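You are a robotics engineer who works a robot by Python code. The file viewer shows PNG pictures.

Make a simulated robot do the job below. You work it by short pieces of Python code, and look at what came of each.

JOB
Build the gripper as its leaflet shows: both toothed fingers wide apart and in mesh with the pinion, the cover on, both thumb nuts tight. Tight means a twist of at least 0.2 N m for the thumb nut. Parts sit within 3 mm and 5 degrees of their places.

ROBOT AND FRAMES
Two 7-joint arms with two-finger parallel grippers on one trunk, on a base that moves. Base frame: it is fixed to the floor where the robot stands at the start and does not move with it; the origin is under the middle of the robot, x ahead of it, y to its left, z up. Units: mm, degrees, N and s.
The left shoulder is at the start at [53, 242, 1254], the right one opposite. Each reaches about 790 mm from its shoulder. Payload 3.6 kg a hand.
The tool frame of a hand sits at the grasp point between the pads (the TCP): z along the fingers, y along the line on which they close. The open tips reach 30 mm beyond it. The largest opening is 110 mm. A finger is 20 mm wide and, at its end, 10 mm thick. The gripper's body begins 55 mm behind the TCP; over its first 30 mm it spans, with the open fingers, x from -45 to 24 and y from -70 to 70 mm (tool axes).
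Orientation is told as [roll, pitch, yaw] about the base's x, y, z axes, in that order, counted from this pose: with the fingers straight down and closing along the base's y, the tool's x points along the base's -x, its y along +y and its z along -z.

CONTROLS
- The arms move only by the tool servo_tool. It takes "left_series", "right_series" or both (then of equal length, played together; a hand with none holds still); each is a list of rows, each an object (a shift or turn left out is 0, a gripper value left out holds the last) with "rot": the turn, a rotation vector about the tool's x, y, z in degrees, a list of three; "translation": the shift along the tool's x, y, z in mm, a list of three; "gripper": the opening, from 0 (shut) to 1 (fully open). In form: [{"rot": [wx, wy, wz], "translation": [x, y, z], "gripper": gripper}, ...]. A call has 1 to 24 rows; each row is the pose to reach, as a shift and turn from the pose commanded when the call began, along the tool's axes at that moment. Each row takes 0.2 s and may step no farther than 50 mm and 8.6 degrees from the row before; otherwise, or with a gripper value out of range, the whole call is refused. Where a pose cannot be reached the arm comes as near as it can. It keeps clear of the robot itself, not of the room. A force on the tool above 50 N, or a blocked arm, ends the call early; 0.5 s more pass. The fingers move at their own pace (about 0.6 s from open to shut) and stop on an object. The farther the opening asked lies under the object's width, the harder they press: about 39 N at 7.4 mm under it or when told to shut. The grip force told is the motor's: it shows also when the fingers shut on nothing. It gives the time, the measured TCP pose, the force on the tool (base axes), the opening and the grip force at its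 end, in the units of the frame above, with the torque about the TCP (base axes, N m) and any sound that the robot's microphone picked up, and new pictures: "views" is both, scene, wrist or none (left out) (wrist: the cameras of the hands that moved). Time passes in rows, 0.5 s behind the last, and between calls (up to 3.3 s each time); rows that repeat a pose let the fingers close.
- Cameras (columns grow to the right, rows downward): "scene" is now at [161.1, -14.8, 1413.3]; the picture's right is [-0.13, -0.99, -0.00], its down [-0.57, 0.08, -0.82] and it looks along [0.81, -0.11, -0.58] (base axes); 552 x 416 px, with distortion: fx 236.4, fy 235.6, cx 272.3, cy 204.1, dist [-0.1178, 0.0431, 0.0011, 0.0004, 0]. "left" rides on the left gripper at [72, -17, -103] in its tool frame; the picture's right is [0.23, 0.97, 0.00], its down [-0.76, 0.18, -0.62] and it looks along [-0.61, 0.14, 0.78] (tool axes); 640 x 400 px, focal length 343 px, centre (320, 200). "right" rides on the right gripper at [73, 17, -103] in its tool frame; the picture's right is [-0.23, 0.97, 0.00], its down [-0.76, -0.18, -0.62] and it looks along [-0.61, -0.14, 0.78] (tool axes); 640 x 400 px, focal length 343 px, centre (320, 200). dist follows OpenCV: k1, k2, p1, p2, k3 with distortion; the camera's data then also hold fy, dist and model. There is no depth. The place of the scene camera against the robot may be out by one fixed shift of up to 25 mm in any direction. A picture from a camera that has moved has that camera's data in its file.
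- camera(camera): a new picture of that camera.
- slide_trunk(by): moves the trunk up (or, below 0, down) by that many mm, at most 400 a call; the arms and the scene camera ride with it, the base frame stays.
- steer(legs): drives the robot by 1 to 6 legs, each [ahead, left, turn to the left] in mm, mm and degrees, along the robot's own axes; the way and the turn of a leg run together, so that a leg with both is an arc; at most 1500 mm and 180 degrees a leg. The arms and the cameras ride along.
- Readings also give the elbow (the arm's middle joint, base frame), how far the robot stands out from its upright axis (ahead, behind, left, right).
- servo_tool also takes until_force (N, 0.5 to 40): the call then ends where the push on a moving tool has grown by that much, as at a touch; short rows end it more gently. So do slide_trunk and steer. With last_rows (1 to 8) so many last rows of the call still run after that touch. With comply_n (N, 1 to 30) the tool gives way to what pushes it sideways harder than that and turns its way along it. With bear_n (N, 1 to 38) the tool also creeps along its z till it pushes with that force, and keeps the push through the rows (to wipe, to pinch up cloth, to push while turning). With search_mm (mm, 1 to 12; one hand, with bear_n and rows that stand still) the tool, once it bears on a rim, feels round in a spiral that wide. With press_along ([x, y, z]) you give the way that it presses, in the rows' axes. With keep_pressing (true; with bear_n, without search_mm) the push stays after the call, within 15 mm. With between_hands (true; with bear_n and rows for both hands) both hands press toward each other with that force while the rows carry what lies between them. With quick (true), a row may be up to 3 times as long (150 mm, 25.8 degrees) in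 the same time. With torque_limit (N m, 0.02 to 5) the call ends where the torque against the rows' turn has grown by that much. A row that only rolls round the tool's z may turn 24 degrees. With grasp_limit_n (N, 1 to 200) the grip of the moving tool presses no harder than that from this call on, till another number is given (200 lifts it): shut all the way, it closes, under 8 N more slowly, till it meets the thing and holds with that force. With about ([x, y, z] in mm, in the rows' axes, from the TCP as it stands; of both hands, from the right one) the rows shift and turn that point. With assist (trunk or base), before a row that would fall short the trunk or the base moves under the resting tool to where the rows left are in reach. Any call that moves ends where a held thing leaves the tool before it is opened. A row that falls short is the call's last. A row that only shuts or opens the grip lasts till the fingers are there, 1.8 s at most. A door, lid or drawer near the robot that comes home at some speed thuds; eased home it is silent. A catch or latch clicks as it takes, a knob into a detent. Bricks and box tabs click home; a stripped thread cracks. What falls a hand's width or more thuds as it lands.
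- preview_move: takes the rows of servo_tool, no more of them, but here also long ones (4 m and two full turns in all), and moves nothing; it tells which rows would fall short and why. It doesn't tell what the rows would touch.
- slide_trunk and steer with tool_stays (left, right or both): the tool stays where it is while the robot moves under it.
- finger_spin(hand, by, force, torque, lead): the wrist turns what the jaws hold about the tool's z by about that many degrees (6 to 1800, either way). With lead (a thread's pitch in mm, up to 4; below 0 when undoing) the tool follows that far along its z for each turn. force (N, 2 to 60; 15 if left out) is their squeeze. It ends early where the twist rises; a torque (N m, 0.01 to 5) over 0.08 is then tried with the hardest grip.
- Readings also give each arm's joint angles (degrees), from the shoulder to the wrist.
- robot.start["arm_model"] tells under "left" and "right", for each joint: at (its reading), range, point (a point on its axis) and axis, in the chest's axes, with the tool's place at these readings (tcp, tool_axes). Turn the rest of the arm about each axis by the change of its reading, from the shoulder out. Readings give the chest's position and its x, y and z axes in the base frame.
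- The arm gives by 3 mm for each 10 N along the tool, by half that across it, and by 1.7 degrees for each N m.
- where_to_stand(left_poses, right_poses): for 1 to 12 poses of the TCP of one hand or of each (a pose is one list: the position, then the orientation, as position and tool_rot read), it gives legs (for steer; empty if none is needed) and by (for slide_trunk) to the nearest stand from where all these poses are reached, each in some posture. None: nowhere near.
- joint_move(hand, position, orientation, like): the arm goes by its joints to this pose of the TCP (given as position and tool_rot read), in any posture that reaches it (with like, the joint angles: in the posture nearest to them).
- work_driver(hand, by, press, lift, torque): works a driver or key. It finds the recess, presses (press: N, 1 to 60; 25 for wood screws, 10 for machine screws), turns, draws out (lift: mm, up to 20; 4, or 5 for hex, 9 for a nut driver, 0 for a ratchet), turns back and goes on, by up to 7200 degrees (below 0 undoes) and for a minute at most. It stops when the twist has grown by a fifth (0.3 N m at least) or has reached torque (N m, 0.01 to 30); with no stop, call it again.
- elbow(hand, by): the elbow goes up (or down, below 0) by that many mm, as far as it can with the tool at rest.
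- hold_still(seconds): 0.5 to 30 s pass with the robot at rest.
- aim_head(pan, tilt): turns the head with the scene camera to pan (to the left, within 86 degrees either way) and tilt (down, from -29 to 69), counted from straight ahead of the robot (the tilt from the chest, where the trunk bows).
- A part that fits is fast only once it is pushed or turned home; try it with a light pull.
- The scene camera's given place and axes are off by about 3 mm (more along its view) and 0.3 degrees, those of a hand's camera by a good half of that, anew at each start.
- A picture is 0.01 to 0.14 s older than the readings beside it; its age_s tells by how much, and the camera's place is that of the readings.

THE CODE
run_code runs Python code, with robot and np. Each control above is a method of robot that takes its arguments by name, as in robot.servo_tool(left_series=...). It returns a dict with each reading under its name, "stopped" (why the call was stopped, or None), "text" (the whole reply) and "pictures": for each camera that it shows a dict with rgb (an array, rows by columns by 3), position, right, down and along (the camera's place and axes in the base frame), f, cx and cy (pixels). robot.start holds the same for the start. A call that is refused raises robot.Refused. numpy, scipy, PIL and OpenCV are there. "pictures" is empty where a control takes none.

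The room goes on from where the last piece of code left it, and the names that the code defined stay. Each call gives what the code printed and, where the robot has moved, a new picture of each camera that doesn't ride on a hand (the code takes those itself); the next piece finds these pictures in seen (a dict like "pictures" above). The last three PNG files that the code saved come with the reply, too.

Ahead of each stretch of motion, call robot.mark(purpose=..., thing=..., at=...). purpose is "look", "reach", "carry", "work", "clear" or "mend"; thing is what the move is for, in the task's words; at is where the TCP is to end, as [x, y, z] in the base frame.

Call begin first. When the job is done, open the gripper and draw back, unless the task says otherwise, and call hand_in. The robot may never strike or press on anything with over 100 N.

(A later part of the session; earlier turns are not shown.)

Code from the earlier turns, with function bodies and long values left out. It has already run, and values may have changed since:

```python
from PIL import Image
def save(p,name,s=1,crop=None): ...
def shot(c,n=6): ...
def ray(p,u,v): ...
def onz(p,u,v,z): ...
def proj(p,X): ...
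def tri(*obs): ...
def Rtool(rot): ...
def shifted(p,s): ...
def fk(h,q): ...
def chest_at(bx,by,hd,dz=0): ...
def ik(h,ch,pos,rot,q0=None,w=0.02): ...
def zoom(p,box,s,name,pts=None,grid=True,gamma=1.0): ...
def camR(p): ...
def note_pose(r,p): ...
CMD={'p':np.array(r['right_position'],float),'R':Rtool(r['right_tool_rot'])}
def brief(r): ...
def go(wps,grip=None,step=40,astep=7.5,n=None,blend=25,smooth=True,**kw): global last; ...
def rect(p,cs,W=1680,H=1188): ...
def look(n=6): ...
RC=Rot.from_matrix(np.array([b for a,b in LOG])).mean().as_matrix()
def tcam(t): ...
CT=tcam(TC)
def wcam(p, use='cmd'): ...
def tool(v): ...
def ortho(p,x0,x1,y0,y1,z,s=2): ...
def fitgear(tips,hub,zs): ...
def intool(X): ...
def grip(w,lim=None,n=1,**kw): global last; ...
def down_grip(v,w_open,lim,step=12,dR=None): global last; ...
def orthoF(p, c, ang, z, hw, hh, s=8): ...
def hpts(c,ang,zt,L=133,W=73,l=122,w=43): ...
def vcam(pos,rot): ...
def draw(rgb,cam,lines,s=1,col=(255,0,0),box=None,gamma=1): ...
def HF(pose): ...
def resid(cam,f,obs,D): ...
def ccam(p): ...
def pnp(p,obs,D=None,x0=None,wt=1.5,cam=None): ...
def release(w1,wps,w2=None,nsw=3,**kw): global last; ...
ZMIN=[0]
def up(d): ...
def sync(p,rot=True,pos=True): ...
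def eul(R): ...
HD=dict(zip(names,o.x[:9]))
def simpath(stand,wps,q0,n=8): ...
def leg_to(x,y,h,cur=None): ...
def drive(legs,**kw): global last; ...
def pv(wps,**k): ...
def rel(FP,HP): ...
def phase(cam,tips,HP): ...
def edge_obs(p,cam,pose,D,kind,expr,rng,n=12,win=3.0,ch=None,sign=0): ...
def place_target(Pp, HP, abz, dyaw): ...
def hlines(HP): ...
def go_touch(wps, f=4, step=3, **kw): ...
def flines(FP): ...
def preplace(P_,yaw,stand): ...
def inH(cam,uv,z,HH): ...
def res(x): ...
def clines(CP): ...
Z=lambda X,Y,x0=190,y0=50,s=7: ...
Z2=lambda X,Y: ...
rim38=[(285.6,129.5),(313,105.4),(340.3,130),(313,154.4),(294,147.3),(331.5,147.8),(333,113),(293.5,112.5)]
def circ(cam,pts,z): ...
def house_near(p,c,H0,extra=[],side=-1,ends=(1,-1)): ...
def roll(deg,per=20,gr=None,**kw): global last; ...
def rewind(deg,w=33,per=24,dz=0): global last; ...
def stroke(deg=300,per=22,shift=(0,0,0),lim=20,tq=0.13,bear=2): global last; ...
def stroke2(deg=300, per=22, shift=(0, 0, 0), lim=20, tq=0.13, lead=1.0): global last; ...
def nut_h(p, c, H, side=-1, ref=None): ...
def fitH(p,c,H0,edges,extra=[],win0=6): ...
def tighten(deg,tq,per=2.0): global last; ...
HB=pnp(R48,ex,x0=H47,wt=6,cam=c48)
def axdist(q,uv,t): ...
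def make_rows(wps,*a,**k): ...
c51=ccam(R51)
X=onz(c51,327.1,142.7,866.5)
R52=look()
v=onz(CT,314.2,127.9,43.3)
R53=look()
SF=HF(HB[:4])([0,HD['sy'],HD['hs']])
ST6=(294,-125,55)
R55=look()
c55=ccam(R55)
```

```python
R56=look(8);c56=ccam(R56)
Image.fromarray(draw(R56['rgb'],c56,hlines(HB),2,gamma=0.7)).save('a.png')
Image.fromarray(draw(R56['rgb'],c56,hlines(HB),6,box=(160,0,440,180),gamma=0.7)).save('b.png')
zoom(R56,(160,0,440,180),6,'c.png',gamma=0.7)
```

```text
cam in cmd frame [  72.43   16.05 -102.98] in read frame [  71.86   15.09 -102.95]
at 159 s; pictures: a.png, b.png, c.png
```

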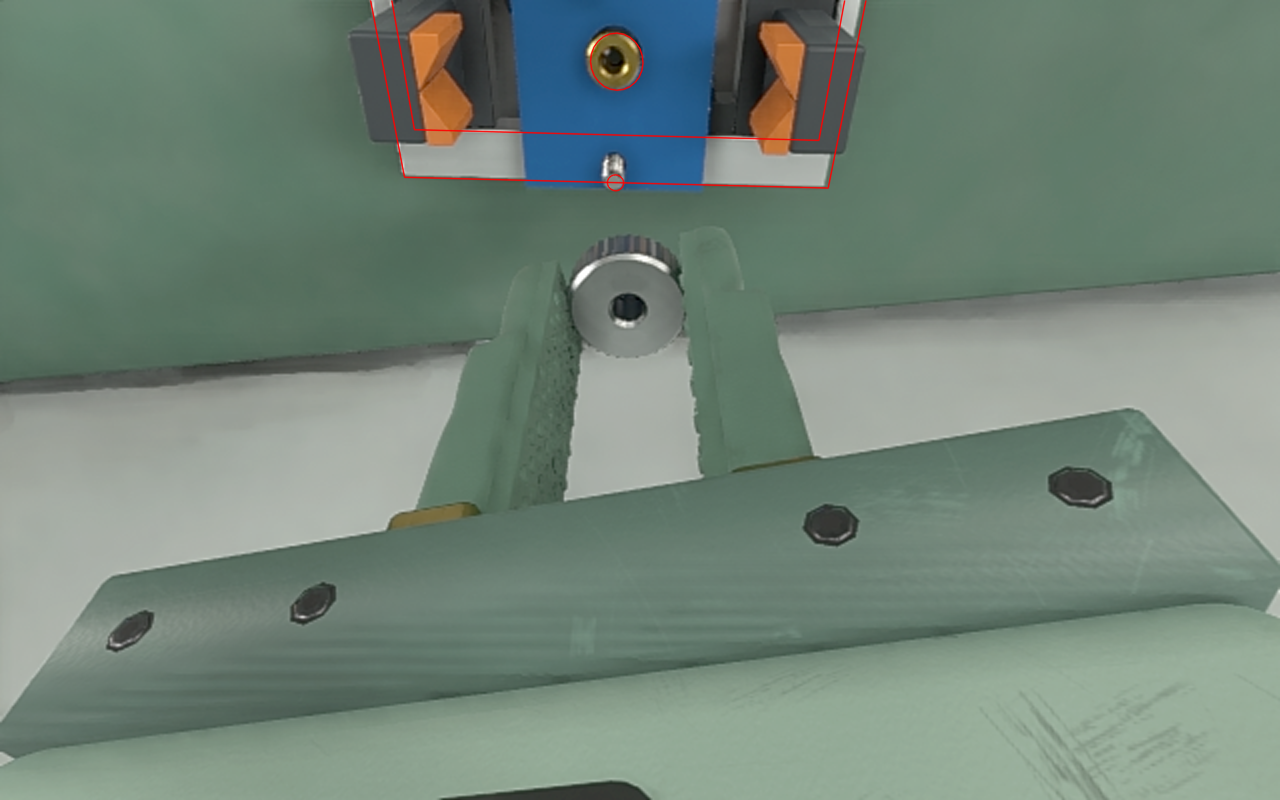

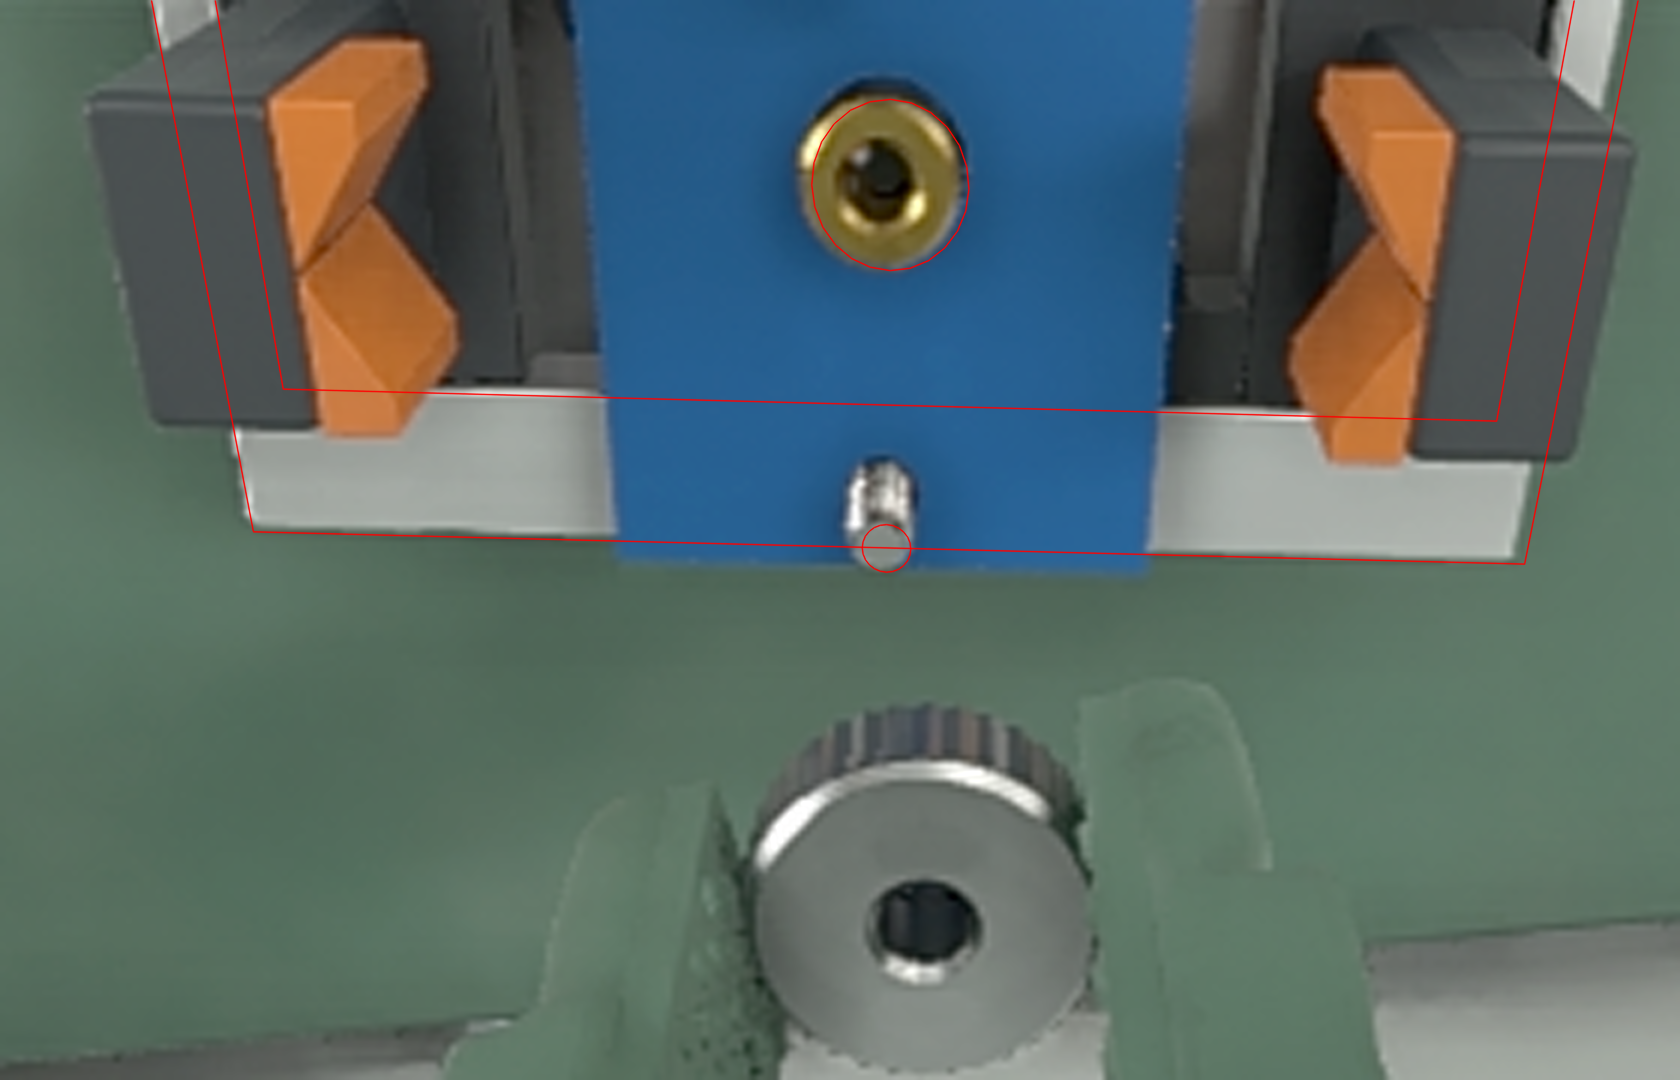

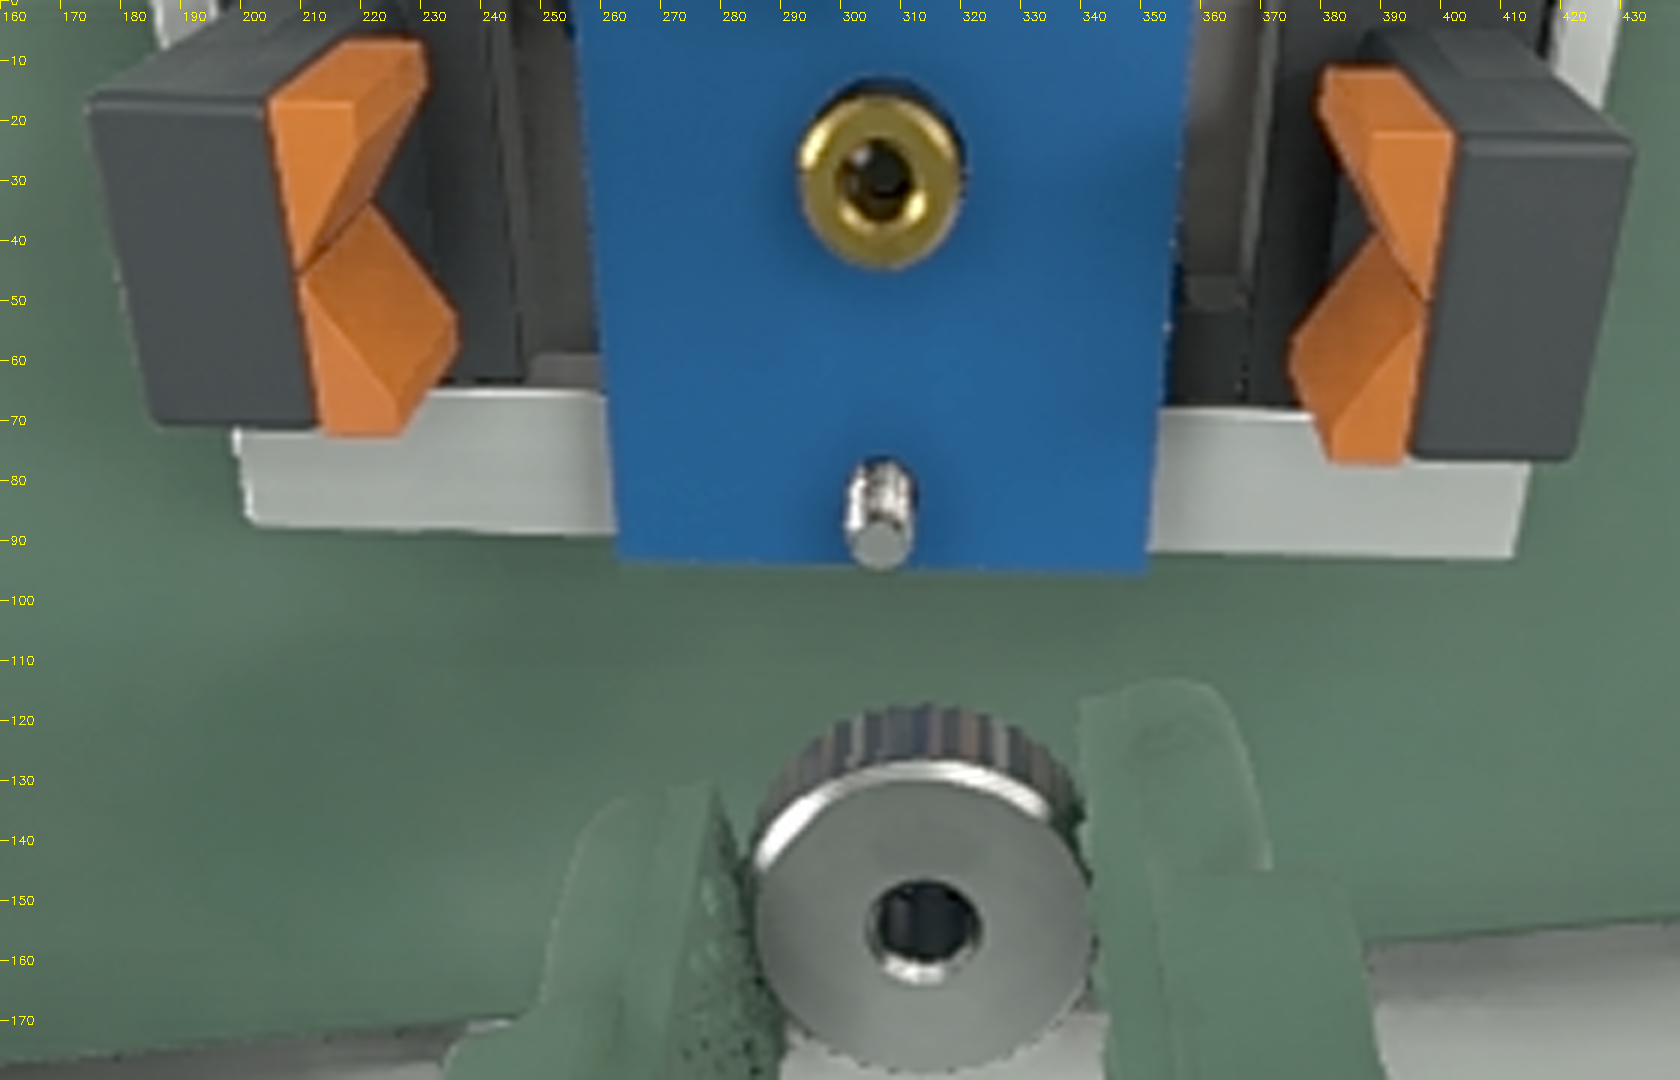

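```python
Zc=lambda X,Y:Z(X,Y,160,0,6)
extra=[('p','0,sy,hs',Zc(880,545))]
edges=[('a','0,W/2,0',(-63,-31),8),('a','0,W/2,0',(31,63),8),('a','0,w/2,0',(-40,-30),4),('a','0,w/2,0',(30,42),4),('b','L/2,0,0',(27,35),4),('b','-L/2,0,0',(28,35),4),('b','-L/2,0,0',(-16,-8),4)]
HC=fitH(R56,c56,HB,edges,extra,win0=3)
SF=HF(HC)([0,HD['sy'],HD['hs']]);print(SF, onz(c56,*Zc(880,545),HC[2]+HD['hs']), onz(c56,*Zc(880,545),916.7))
Image.fromarray(draw(R56['rgb'],c56,hlines(HC),6,box=(160,0,440,180),gamma=0.7)).save('b.png')
for zt in (20,20.7,21.5): print(zt,intool(onz(c56,*Zc(924,930),CMD['p'][2]-zt)))
print(eul(CMD['R']))
```

```text
pose [ 921.8  -220.83  895.69  259.79   -0.01   -0.02] rms 0.20
[ 950.93 -226.07  914.9 ] [ 951.18 -225.95  914.9 ] [ 950.51 -225.78  916.7 ]
20 [-0.06  0.14 20.  ]
20.7 [-0.46  0.03 20.7 ]
21.5 [-0.93 -0.09 21.5 ]
[-0.1  -0.01  4.38]
at 159 s; pictures: b.png
```

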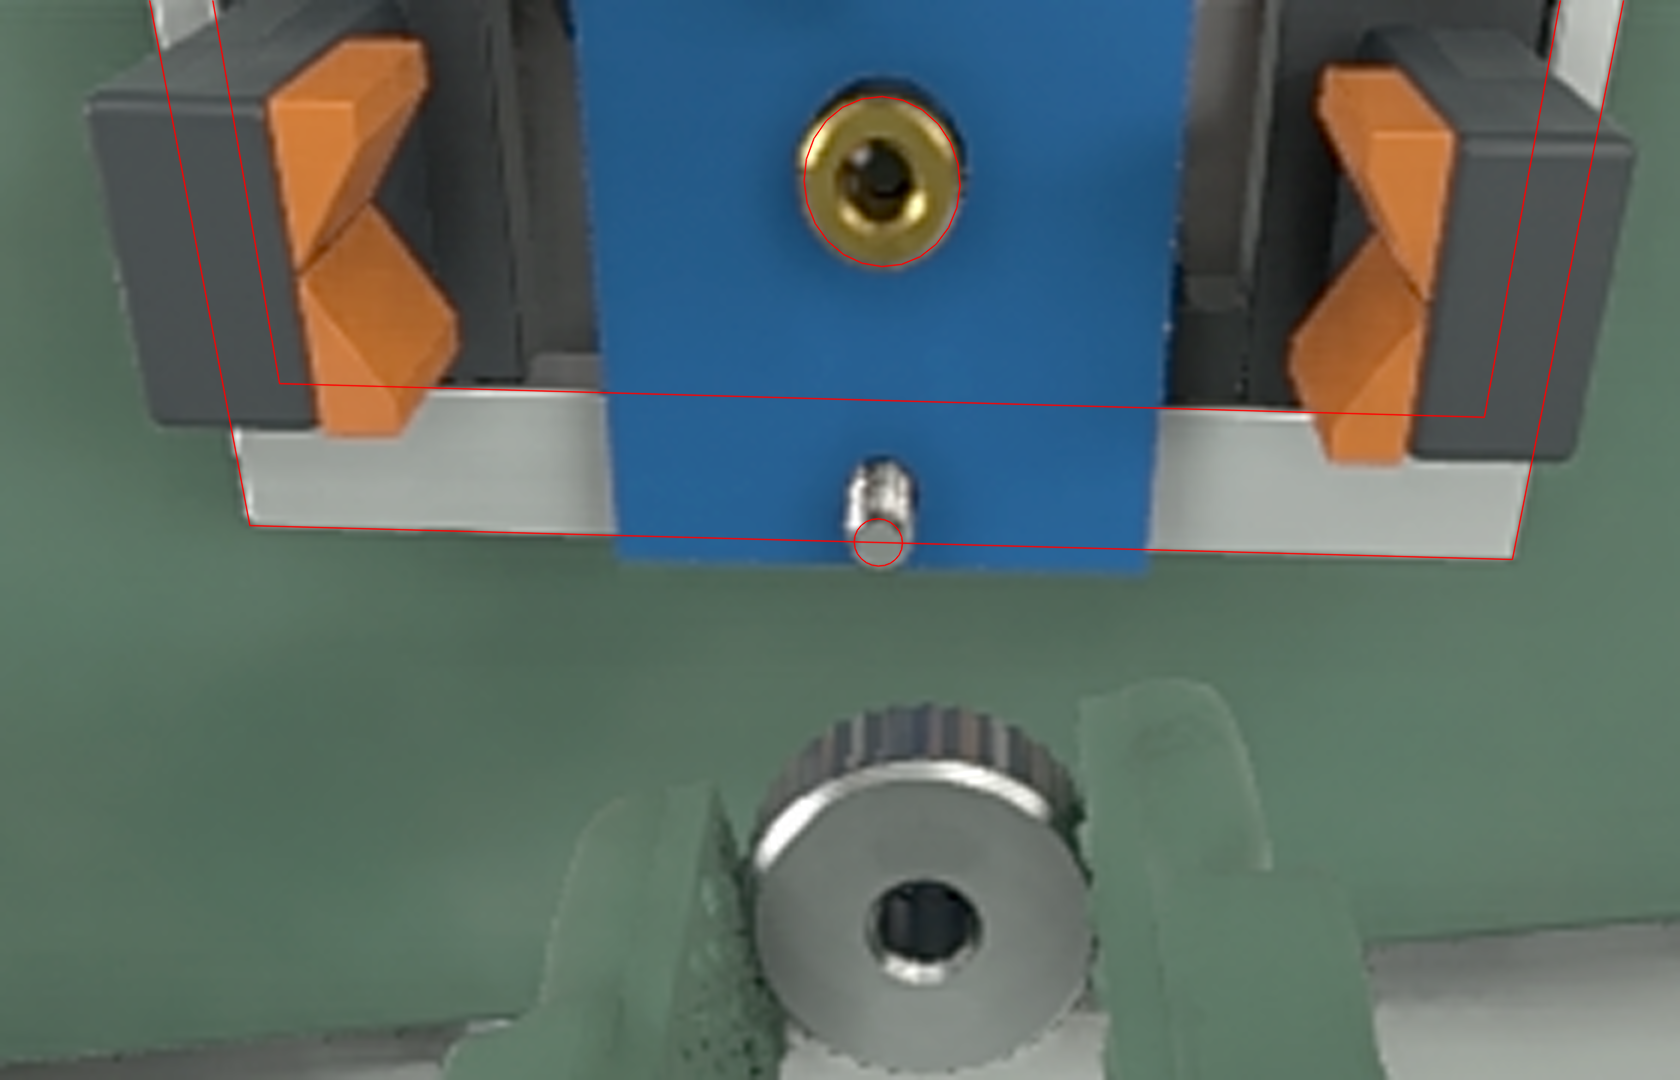

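```python
robot.mark(purpose='carry',thing='second thumb nut',at=[950.4,-226.0,945.0])
Rn=Rtool([0,0,4.4])
go([(np.array([950.4,-225.9,975.]),Rn),(np.array([950.4,-225.9,959.]),Rn)],step=15,blend=8)
R57=look(8);c57=ccam(R57)
Image.fromarray(draw(R57['rgb'],c57,hlines(HC),2,gamma=0.7)).save('a.png')
Image.fromarray(draw(R57['rgb'],c57,hlines(HC),5,box=(150,20,470,200),gamma=0.7)).save('b.png')
```

```text
t 160.3 stopped None | pos [952.1, -225.2, 960.0] rot [-0.1, -0.1, 4.4] F [0.3, 0.3, -0.2] T [-0.01, -0.01, 0.02] w 25.0 gf 27.1 
  q [2.0, 110.6, -41.5, 98.2, -83.0, 52.7, -151.0] elbow [787.7, -359.7, 1347.3] chest [318.0, -91.2, 1256.9]
   {"right joints allow a turn about the tool's z of": [360.0, -20.0], 'stops so far': '1, the hardest at 58 N'}
cam in cmd frame [  71.59   17.24 -103.5 ] in read frame [  73.16   16.5  -102.66]
at 160 s; pictures: scene, a.png, b.png
```

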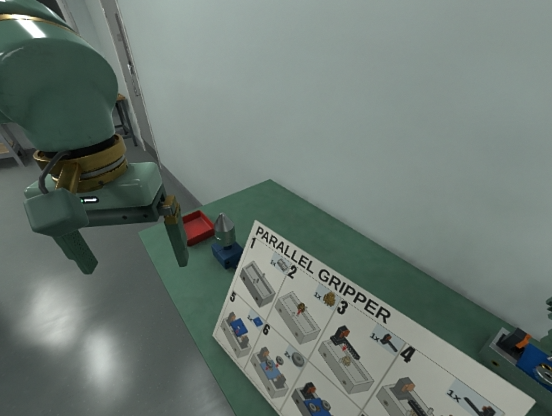

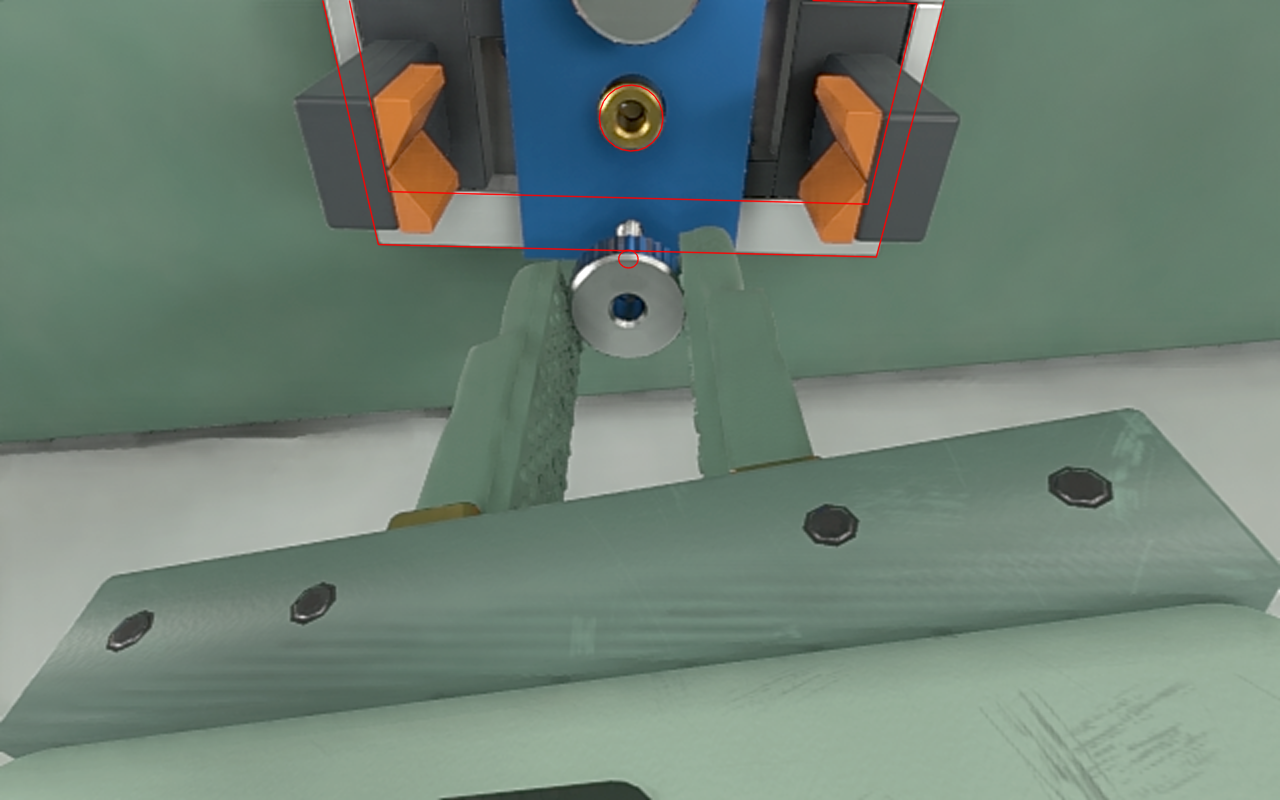

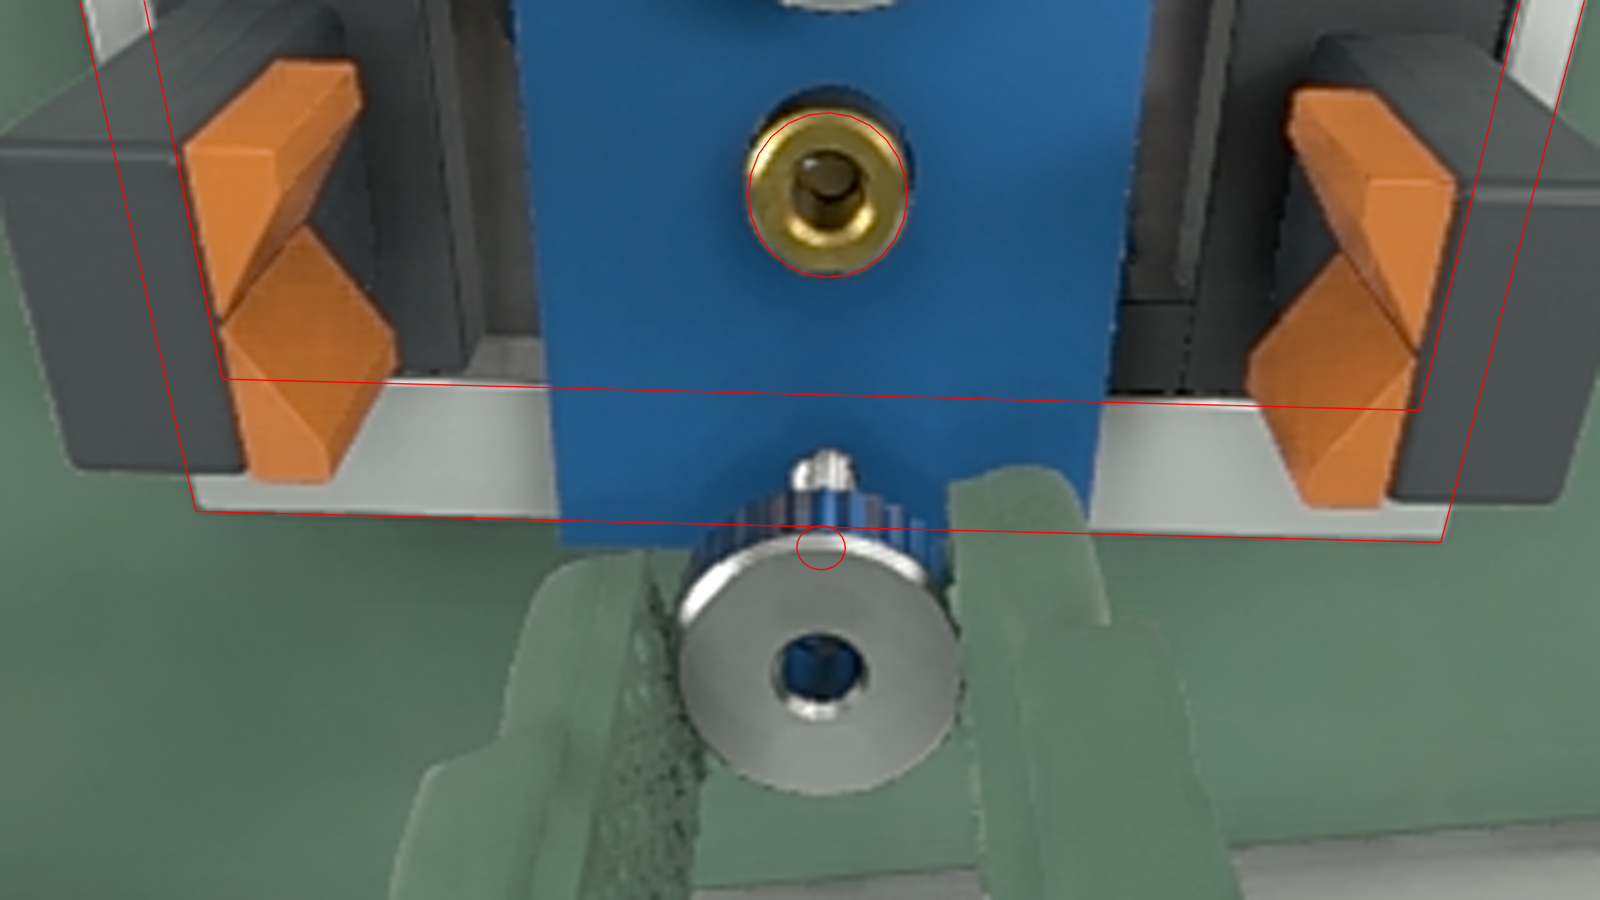

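```python
edges2=[('a','0,W/2,0',(-63,-31),8),('a','0,W/2,0',(31,63),8),('a','0,w/2,0',(-40,-30),4),('a','0,w/2,0',(30,42),4),('b','L/2,0,0',(33.5,35),2),('b','-L/2,0,0',(33.5,35),2),('b','-L/2,0,0',(-20,-8),6),('b','L/2,0,0',(-20,-10),6)]
HE=fitH(R57,c57,HC,edges2,[],win0=3)
SF=HF(HE)([0,HD['sy'],HD['hs']]);print(SF,intool(SF))
Zd=lambda X,Y:Z(X,Y,150,20,5)
print('nut',intool(onz(c57,*Zd(820,676),CMD['p'][2]-20.7)))
print('stud foot near edge',inH(c57,Zd(824,449),6,HE))
Image.fromarray(draw(R57['rgb'],c57,hlines(HE),5,box=(150,0,480,190),gamma=0.7)).save('b.png')
```

```text
pose [ 921.65 -220.62  895.15  259.88    0.01    0.  ] rms 0.16
[ 950.78 -225.82  914.37] [-0.39  0.05 44.63]
nut [-0.56  0.01 20.7 ]
stud foot near edge [ 0.17 25.89  6.  ]
at 160 s; pictures: b.png
```

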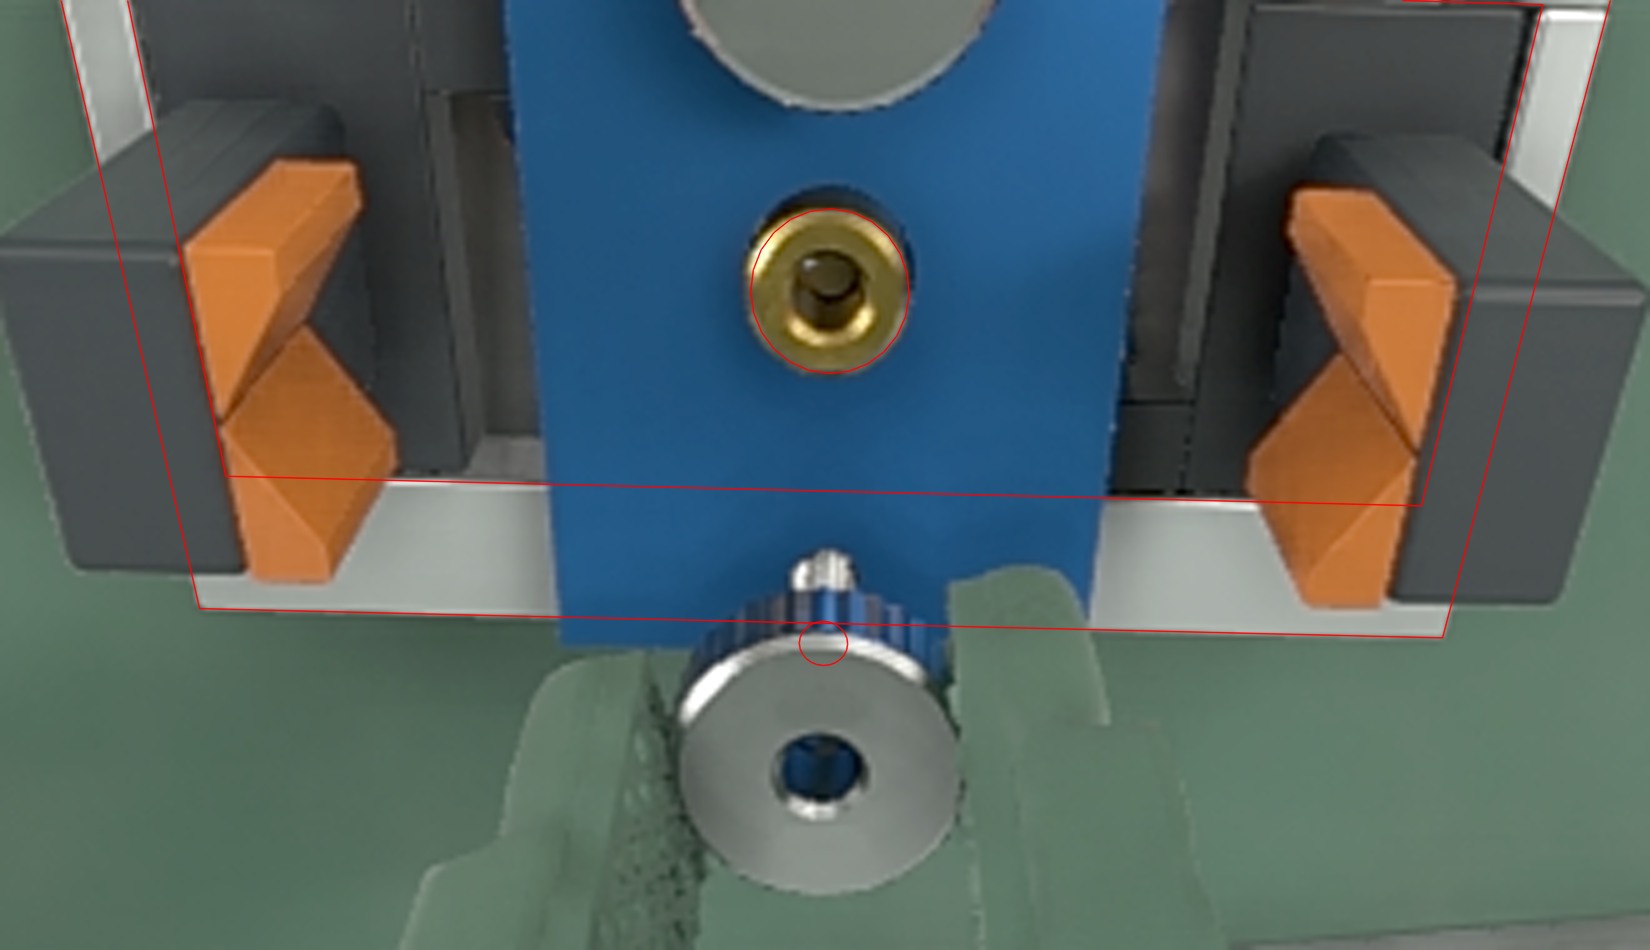

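```python
go_touch([(up(-18),CMD['R'])],f=4,step=2)
R58=look(8);c58=ccam(R58)
HG=fitH(R58,c58,HE,edges2,[],win0=3)
print(intool(HF(HG)([0,HD['sy'],HD['hs']])));nut_h(R58,c58,HG,side=1)
Image.fromarray(draw(R58['rgb'],c58,hlines(HG),4,box=(130,0,500,200),gamma=0.7)).save('b.png')
```

```text
t 162.8 stopped stopped in row 10 (right hand): the force on the tool changed by as much as was asked; the commanded pose now lies on the row's line, as far along as the tool got | pos [950.8, -225.9, 946.9] rot [-0.1, -0.1, 4.4] F [-0.9, -0.6, -1.2] T [0.03, -0.03, -0.01] w 24.9 gf 27.1 
  q [0.6, 108.6, -40.7, 97.2, -84.7, 52.0, -150.0] elbow [792.0, -358.9, 1332.6] chest [317.8, -91.2, 1256.9]
   {"right joints allow a turn about the tool's z of": [360.0, -20.0], 'stops so far': '1, the hardest at 58 N', 'stopped in row 10 (right hand)': "the force on the tool changed by as much as was asked; the commanded pose now lies on the row's line, as far along as the tool got"}
cmd moved [  0.    0.  -13.1]
cam in cmd frame [  71.02   16.8  -101.7 ] in read frame [  71.24   16.65 -100.85]
pose [ 922.07 -220.65  896.1   259.61    0.01   -0.  ] rms 0.64
[-0.77 -0.15 30.59]
nut uv [314.3 155. ] match 0.91 height 28.55 du 0.5
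at 163 s; pictures: scene, b.png
```

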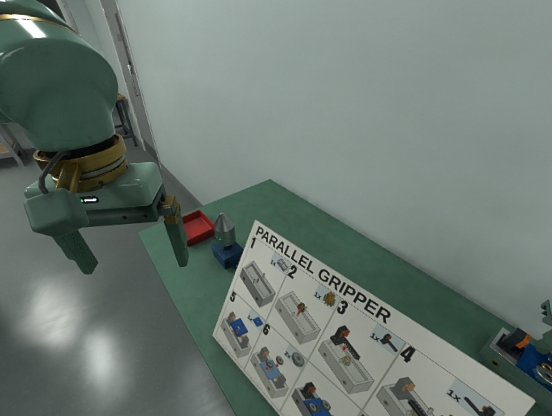

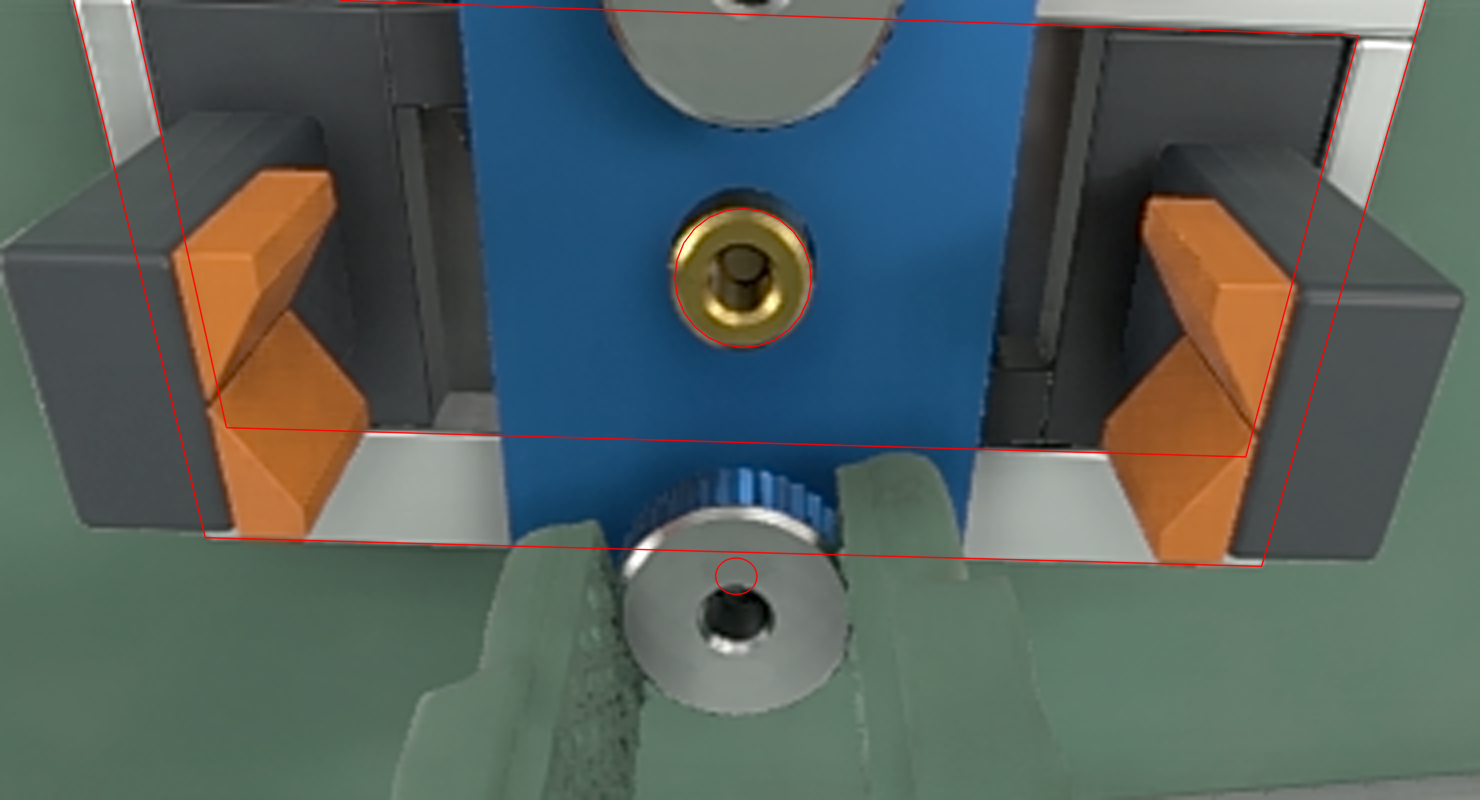

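```python
robot.mark(purpose='work',thing='second thumb nut',at=[950.6,-225.9,942.0])
roll(138,per=15,bear_n=4,torque_limit=0.15)
tot=138
R59=look(8);c59=ccam(R59)
print(CMD['p'],eul(CMD['R']))
Image.fromarray(draw(R59['rgb'],c59,hlines(HG),2,gamma=0.7)).save('a.png')
```

```text
t 165.2 stopped None | pos [950.7, -226.1, 946.5] rot [0.0, 0.2, -133.8] F [-1.8, 2.3, 4.0] T [-0.01, 0.01, 0.01] w 24.9 gf 26.6 
  q [-5.0, 110.9, -38.6, 97.2, -79.2, 47.8, -12.7] elbow [793.4, -349.6, 1342.8] chest [316.9, -91.5, 1257.6]
   {"right joints allow a turn about the tool's z of": [260.0, -160.0], 'stops so far': '1, the hardest at 58 N'}
cam in cmd frame [  71.67   19.43 -102.1 ] in read frame [  72.03   18.83 -100.85]
[ 950.4 -225.9  945.5] [   0.     0.  -133.6]
at 165 s; pictures: scene, a.png
```

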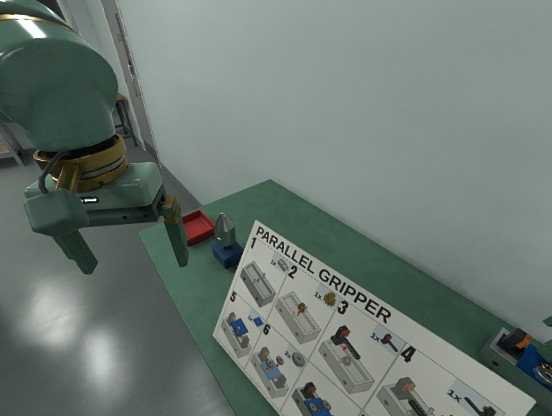

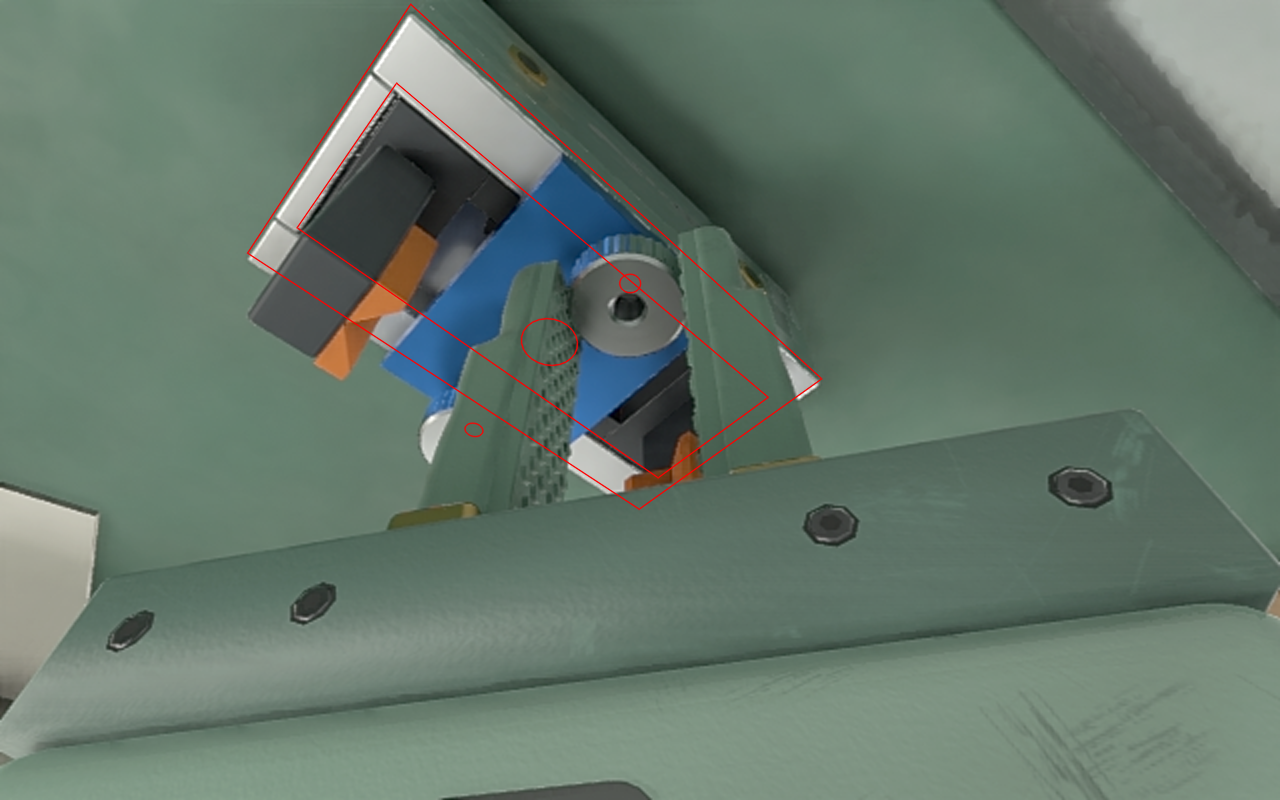

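```python
rewind(150)
R60=look(8);c60=ccam(R60)
edges3=[('a','0,W/2,0',(-45,-33),4),('a','0,W/2,0',(31,45),4),('a','0,w/2,0',(-40,-30),4),('a','0,w/2,0',(30,42),4),('b','-L/2,0,0',(-20,-8),6),('b','L/2,0,0',(-14,-6),6)]
HI=fitH(R60,c60,HG,edges3,[],win0=6)
print(intool(HF(HI)([0,HD['sy'],HD['hs']])));nut_h(R60,c60,HI,side=1)
Image.fromarray(draw(R60['rgb'],c60,hlines(HI),4,box=(120,0,510,210),gamma=0.7)).save('b.png')
```

```text
t 168.0 stopped None | pos [951.1, -226.7, 941.5] rot [0.1, 0.0, 16.8] F [-0.5, 0.4, 0.1] T [0.0, -0.02, -0.02] w 32.7 gf 0.0 
  q [1.2, 108.0, -41.2, 97.1, -85.2, 51.9, -162.3] elbow [792.7, -364.2, 1331.3] chest [317.8, -91.5, 1256.6]
   {"right joints allow a turn about the tool's z of": [360.0, -10.0], 'stops so far': '1, the hardest at 58 N'}
cam in cmd frame [ 70.57  15.24 -99.2 ] in read frame [  70.9    16.88 -103.17]
pose [ 922.27 -220.13  898.43  259.4     0.     -0.  ] rms 0.60
[-1.01  0.05 27.86]
nut uv [314.7 158.2] match 0.98 height 28.05 du 0.4
at 168 s; pictures: scene, b.png
```

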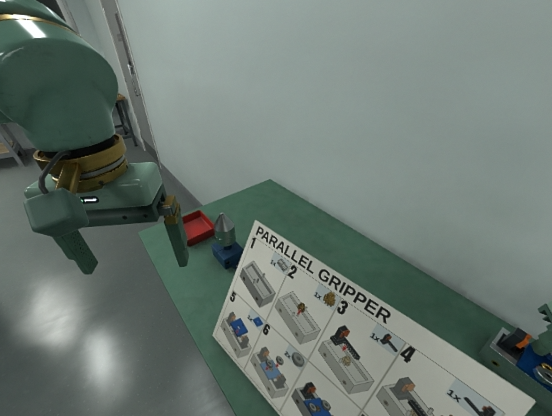

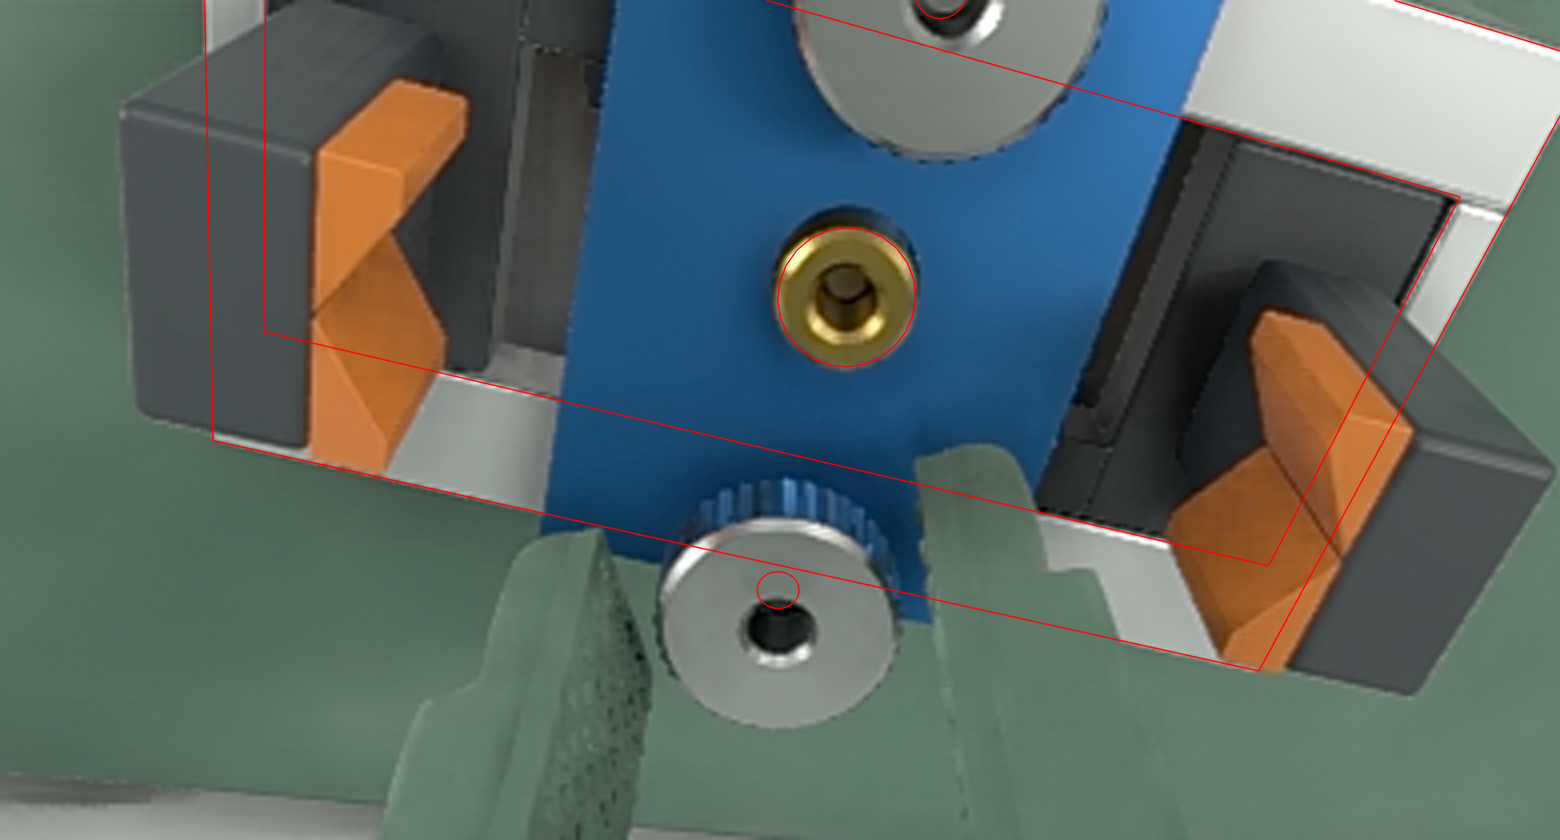

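```python
def chk():
    global HI
    p=look(6);c=ccam(p)
    HI=fitH(p,c,HI,edges3,[],win0=6)
    s=intool(HF(HI)([0,HD['sy'],0]));print('stud axis / rim in tool',s);h=nut_h(p,c,HI,side=1)
    return p,c,s,h
sh=(-0.7,0,0)
for k in range(3):
    d=stroke2(150,per=22,shift=sh);tot+=d;sh=(0,0,0)
    if last['stopped'] or np.linalg.norm(last['right_wrist_force'])>12: break
    rewind(150,dz=-0.25)
    p,c,s,h=chk()
print(tot)
Image.fromarray(draw(p['rgb'],c,hlines(HI),4,box=(120,0,510,210),gamma=0.7)).save('b.png')
```

```text
t 170.8 stopped None | pos [951.5, -226.9, 941.4] rot [-0.1, -0.1, -133.6] F [-2.1, -0.9, 0.4] T [-0.05, -0.01, -0.02] w 24.8 gf 18.6 
  q [-4.9, 110.2, -38.2, 96.9, -80.4, 48.7, -12.6] elbow [794.7, -353.7, 1340.0] chest [317.5, -91.6, 1256.6]
   {"right joints allow a turn about the tool's z of": [260.0, -160.0], 'stops so far': '1, the hardest at 58 N'}
t 173.1 stopped None | pos [952.7, -226.6, 942.2] rot [-0.2, 0.1, 16.5] F [-0.3, -0.4, 0.1] T [-0.02, 0.01, 0.0] w 33.0 gf 0.1 
  q [0.9, 107.7, -40.6, 96.6, -85.6, 52.8, -162.4] elbow [791.4, -364.3, 1331.3] chest [317.8, -91.4, 1256.6]
   {"right joints allow a turn about the tool's z of": [360.0, -10.0], 'stops so far': '1, the hardest at 58 N'}
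cam in cmd frame [  70.35   15.18 -100.27] in read frame [  71.81   16.27 -103.33]
pose [ 922.24 -219.15  898.63  259.41    0.01   -0.  ] rms 0.37
stud axis / rim in tool [-0.56  1.   46.7 ]
nut uv [316.3 156.6] match 0.95 height 27.50 du 0.1
t 176.1 stopped None | pos [951.8, -226.1, 941.6] rot [-0.1, 0.0, -133.6] F [-0.6, 0.0, 1.2] T [0.0, 0.08, -0.02] w 25.0 gf 18.4 
  q [-4.4, 109.8, -38.3, 96.7, -81.0, 49.1, -12.6] elbow [796.5, -353.2, 1338.4] chest [317.5, -91.5, 1256.6]
   {"right joints allow a turn about the tool's z of": [260.0, -160.0], 'stops so far': '1, the hardest at 58 N'}
t 178.4 stopped None | pos [952.0, -226.0, 941.7] rot [0.1, -0.1, 16.5] F [-0.7, -0.2, 0.1] T [0.0, 0.02, 0.03] w 32.8 gf 0.0 
  q [1.6, 107.7, -41.2, 96.8, -85.5, 52.3, -162.3] elbow [789.1, -365.1, 1330.6] chest [317.7, -91.5, 1256.6]
   {"right joints allow a turn about the tool's z of": [360.0, -10.0], 'stops so far': '1, the hardest at 58 N'}
cam in cmd frame [ 71.62  14.41 -99.53] in read frame [  72.22   15.26 -103.1 ]
pose [ 922.5  -220.37  898.32  259.48   -0.     -0.  ] rms 0.70
stud axis / rim in tool [-0.48 -0.21 46.85]
nut uv [313.7 156.6] match 0.97 height 27.30 du 0.3
t 180.9 stopped None | pos [951.8, -226.2, 941.8] rot [0.1, 0.1, -133.9] F [1.4, 1.3, 0.7] T [0.02, 0.0, 0.06] w 25.0 gf 18.1 
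  q [-4.0, 109.9, -38.7, 97.0, -81.5, 49.0, -11.9] elbow [794.8, -355.4, 1337.4] chest [317.8, -91.2, 1256.6]
   {"right joints allow a turn about the tool's z of": [260.0, -160.0], 'stops so far': '1, the hardest at 58 N'}
t 183.3 stopped None | pos [951.8, -226.3, 941.8] rot [-0.1, 0.1, 16.3] F [-0.4, -0.2, 0.0] T [0.03, -0.03, -0.01] w 32.9 gf 0.0 
  q [1.5, 107.7, -41.1, 96.8, -85.8, 52.7, -162.0] elbow [791.7, -366.7, 1330.3] chest [317.8, -91.4, 1256.6]
   {"right joints allow a turn about the tool's z of": [360.0, -10.0], 'stops so far': '1, the hardest at 58 N'}
cam in cmd frame [  71.15   15.63 -100.1 ] in read frame [  71.89   16.1  -103.2 ]
pose [ 922.77 -220.19  897.86  259.6     0.     -0.  ] rms 0.53
stud axis / rim in tool [-0.82 -0.07 47.14]
nut uv [313.9 156.4] match 0.96 height 26.95 du -0.1
588
at 183 s; pictures: scene, b.png
```

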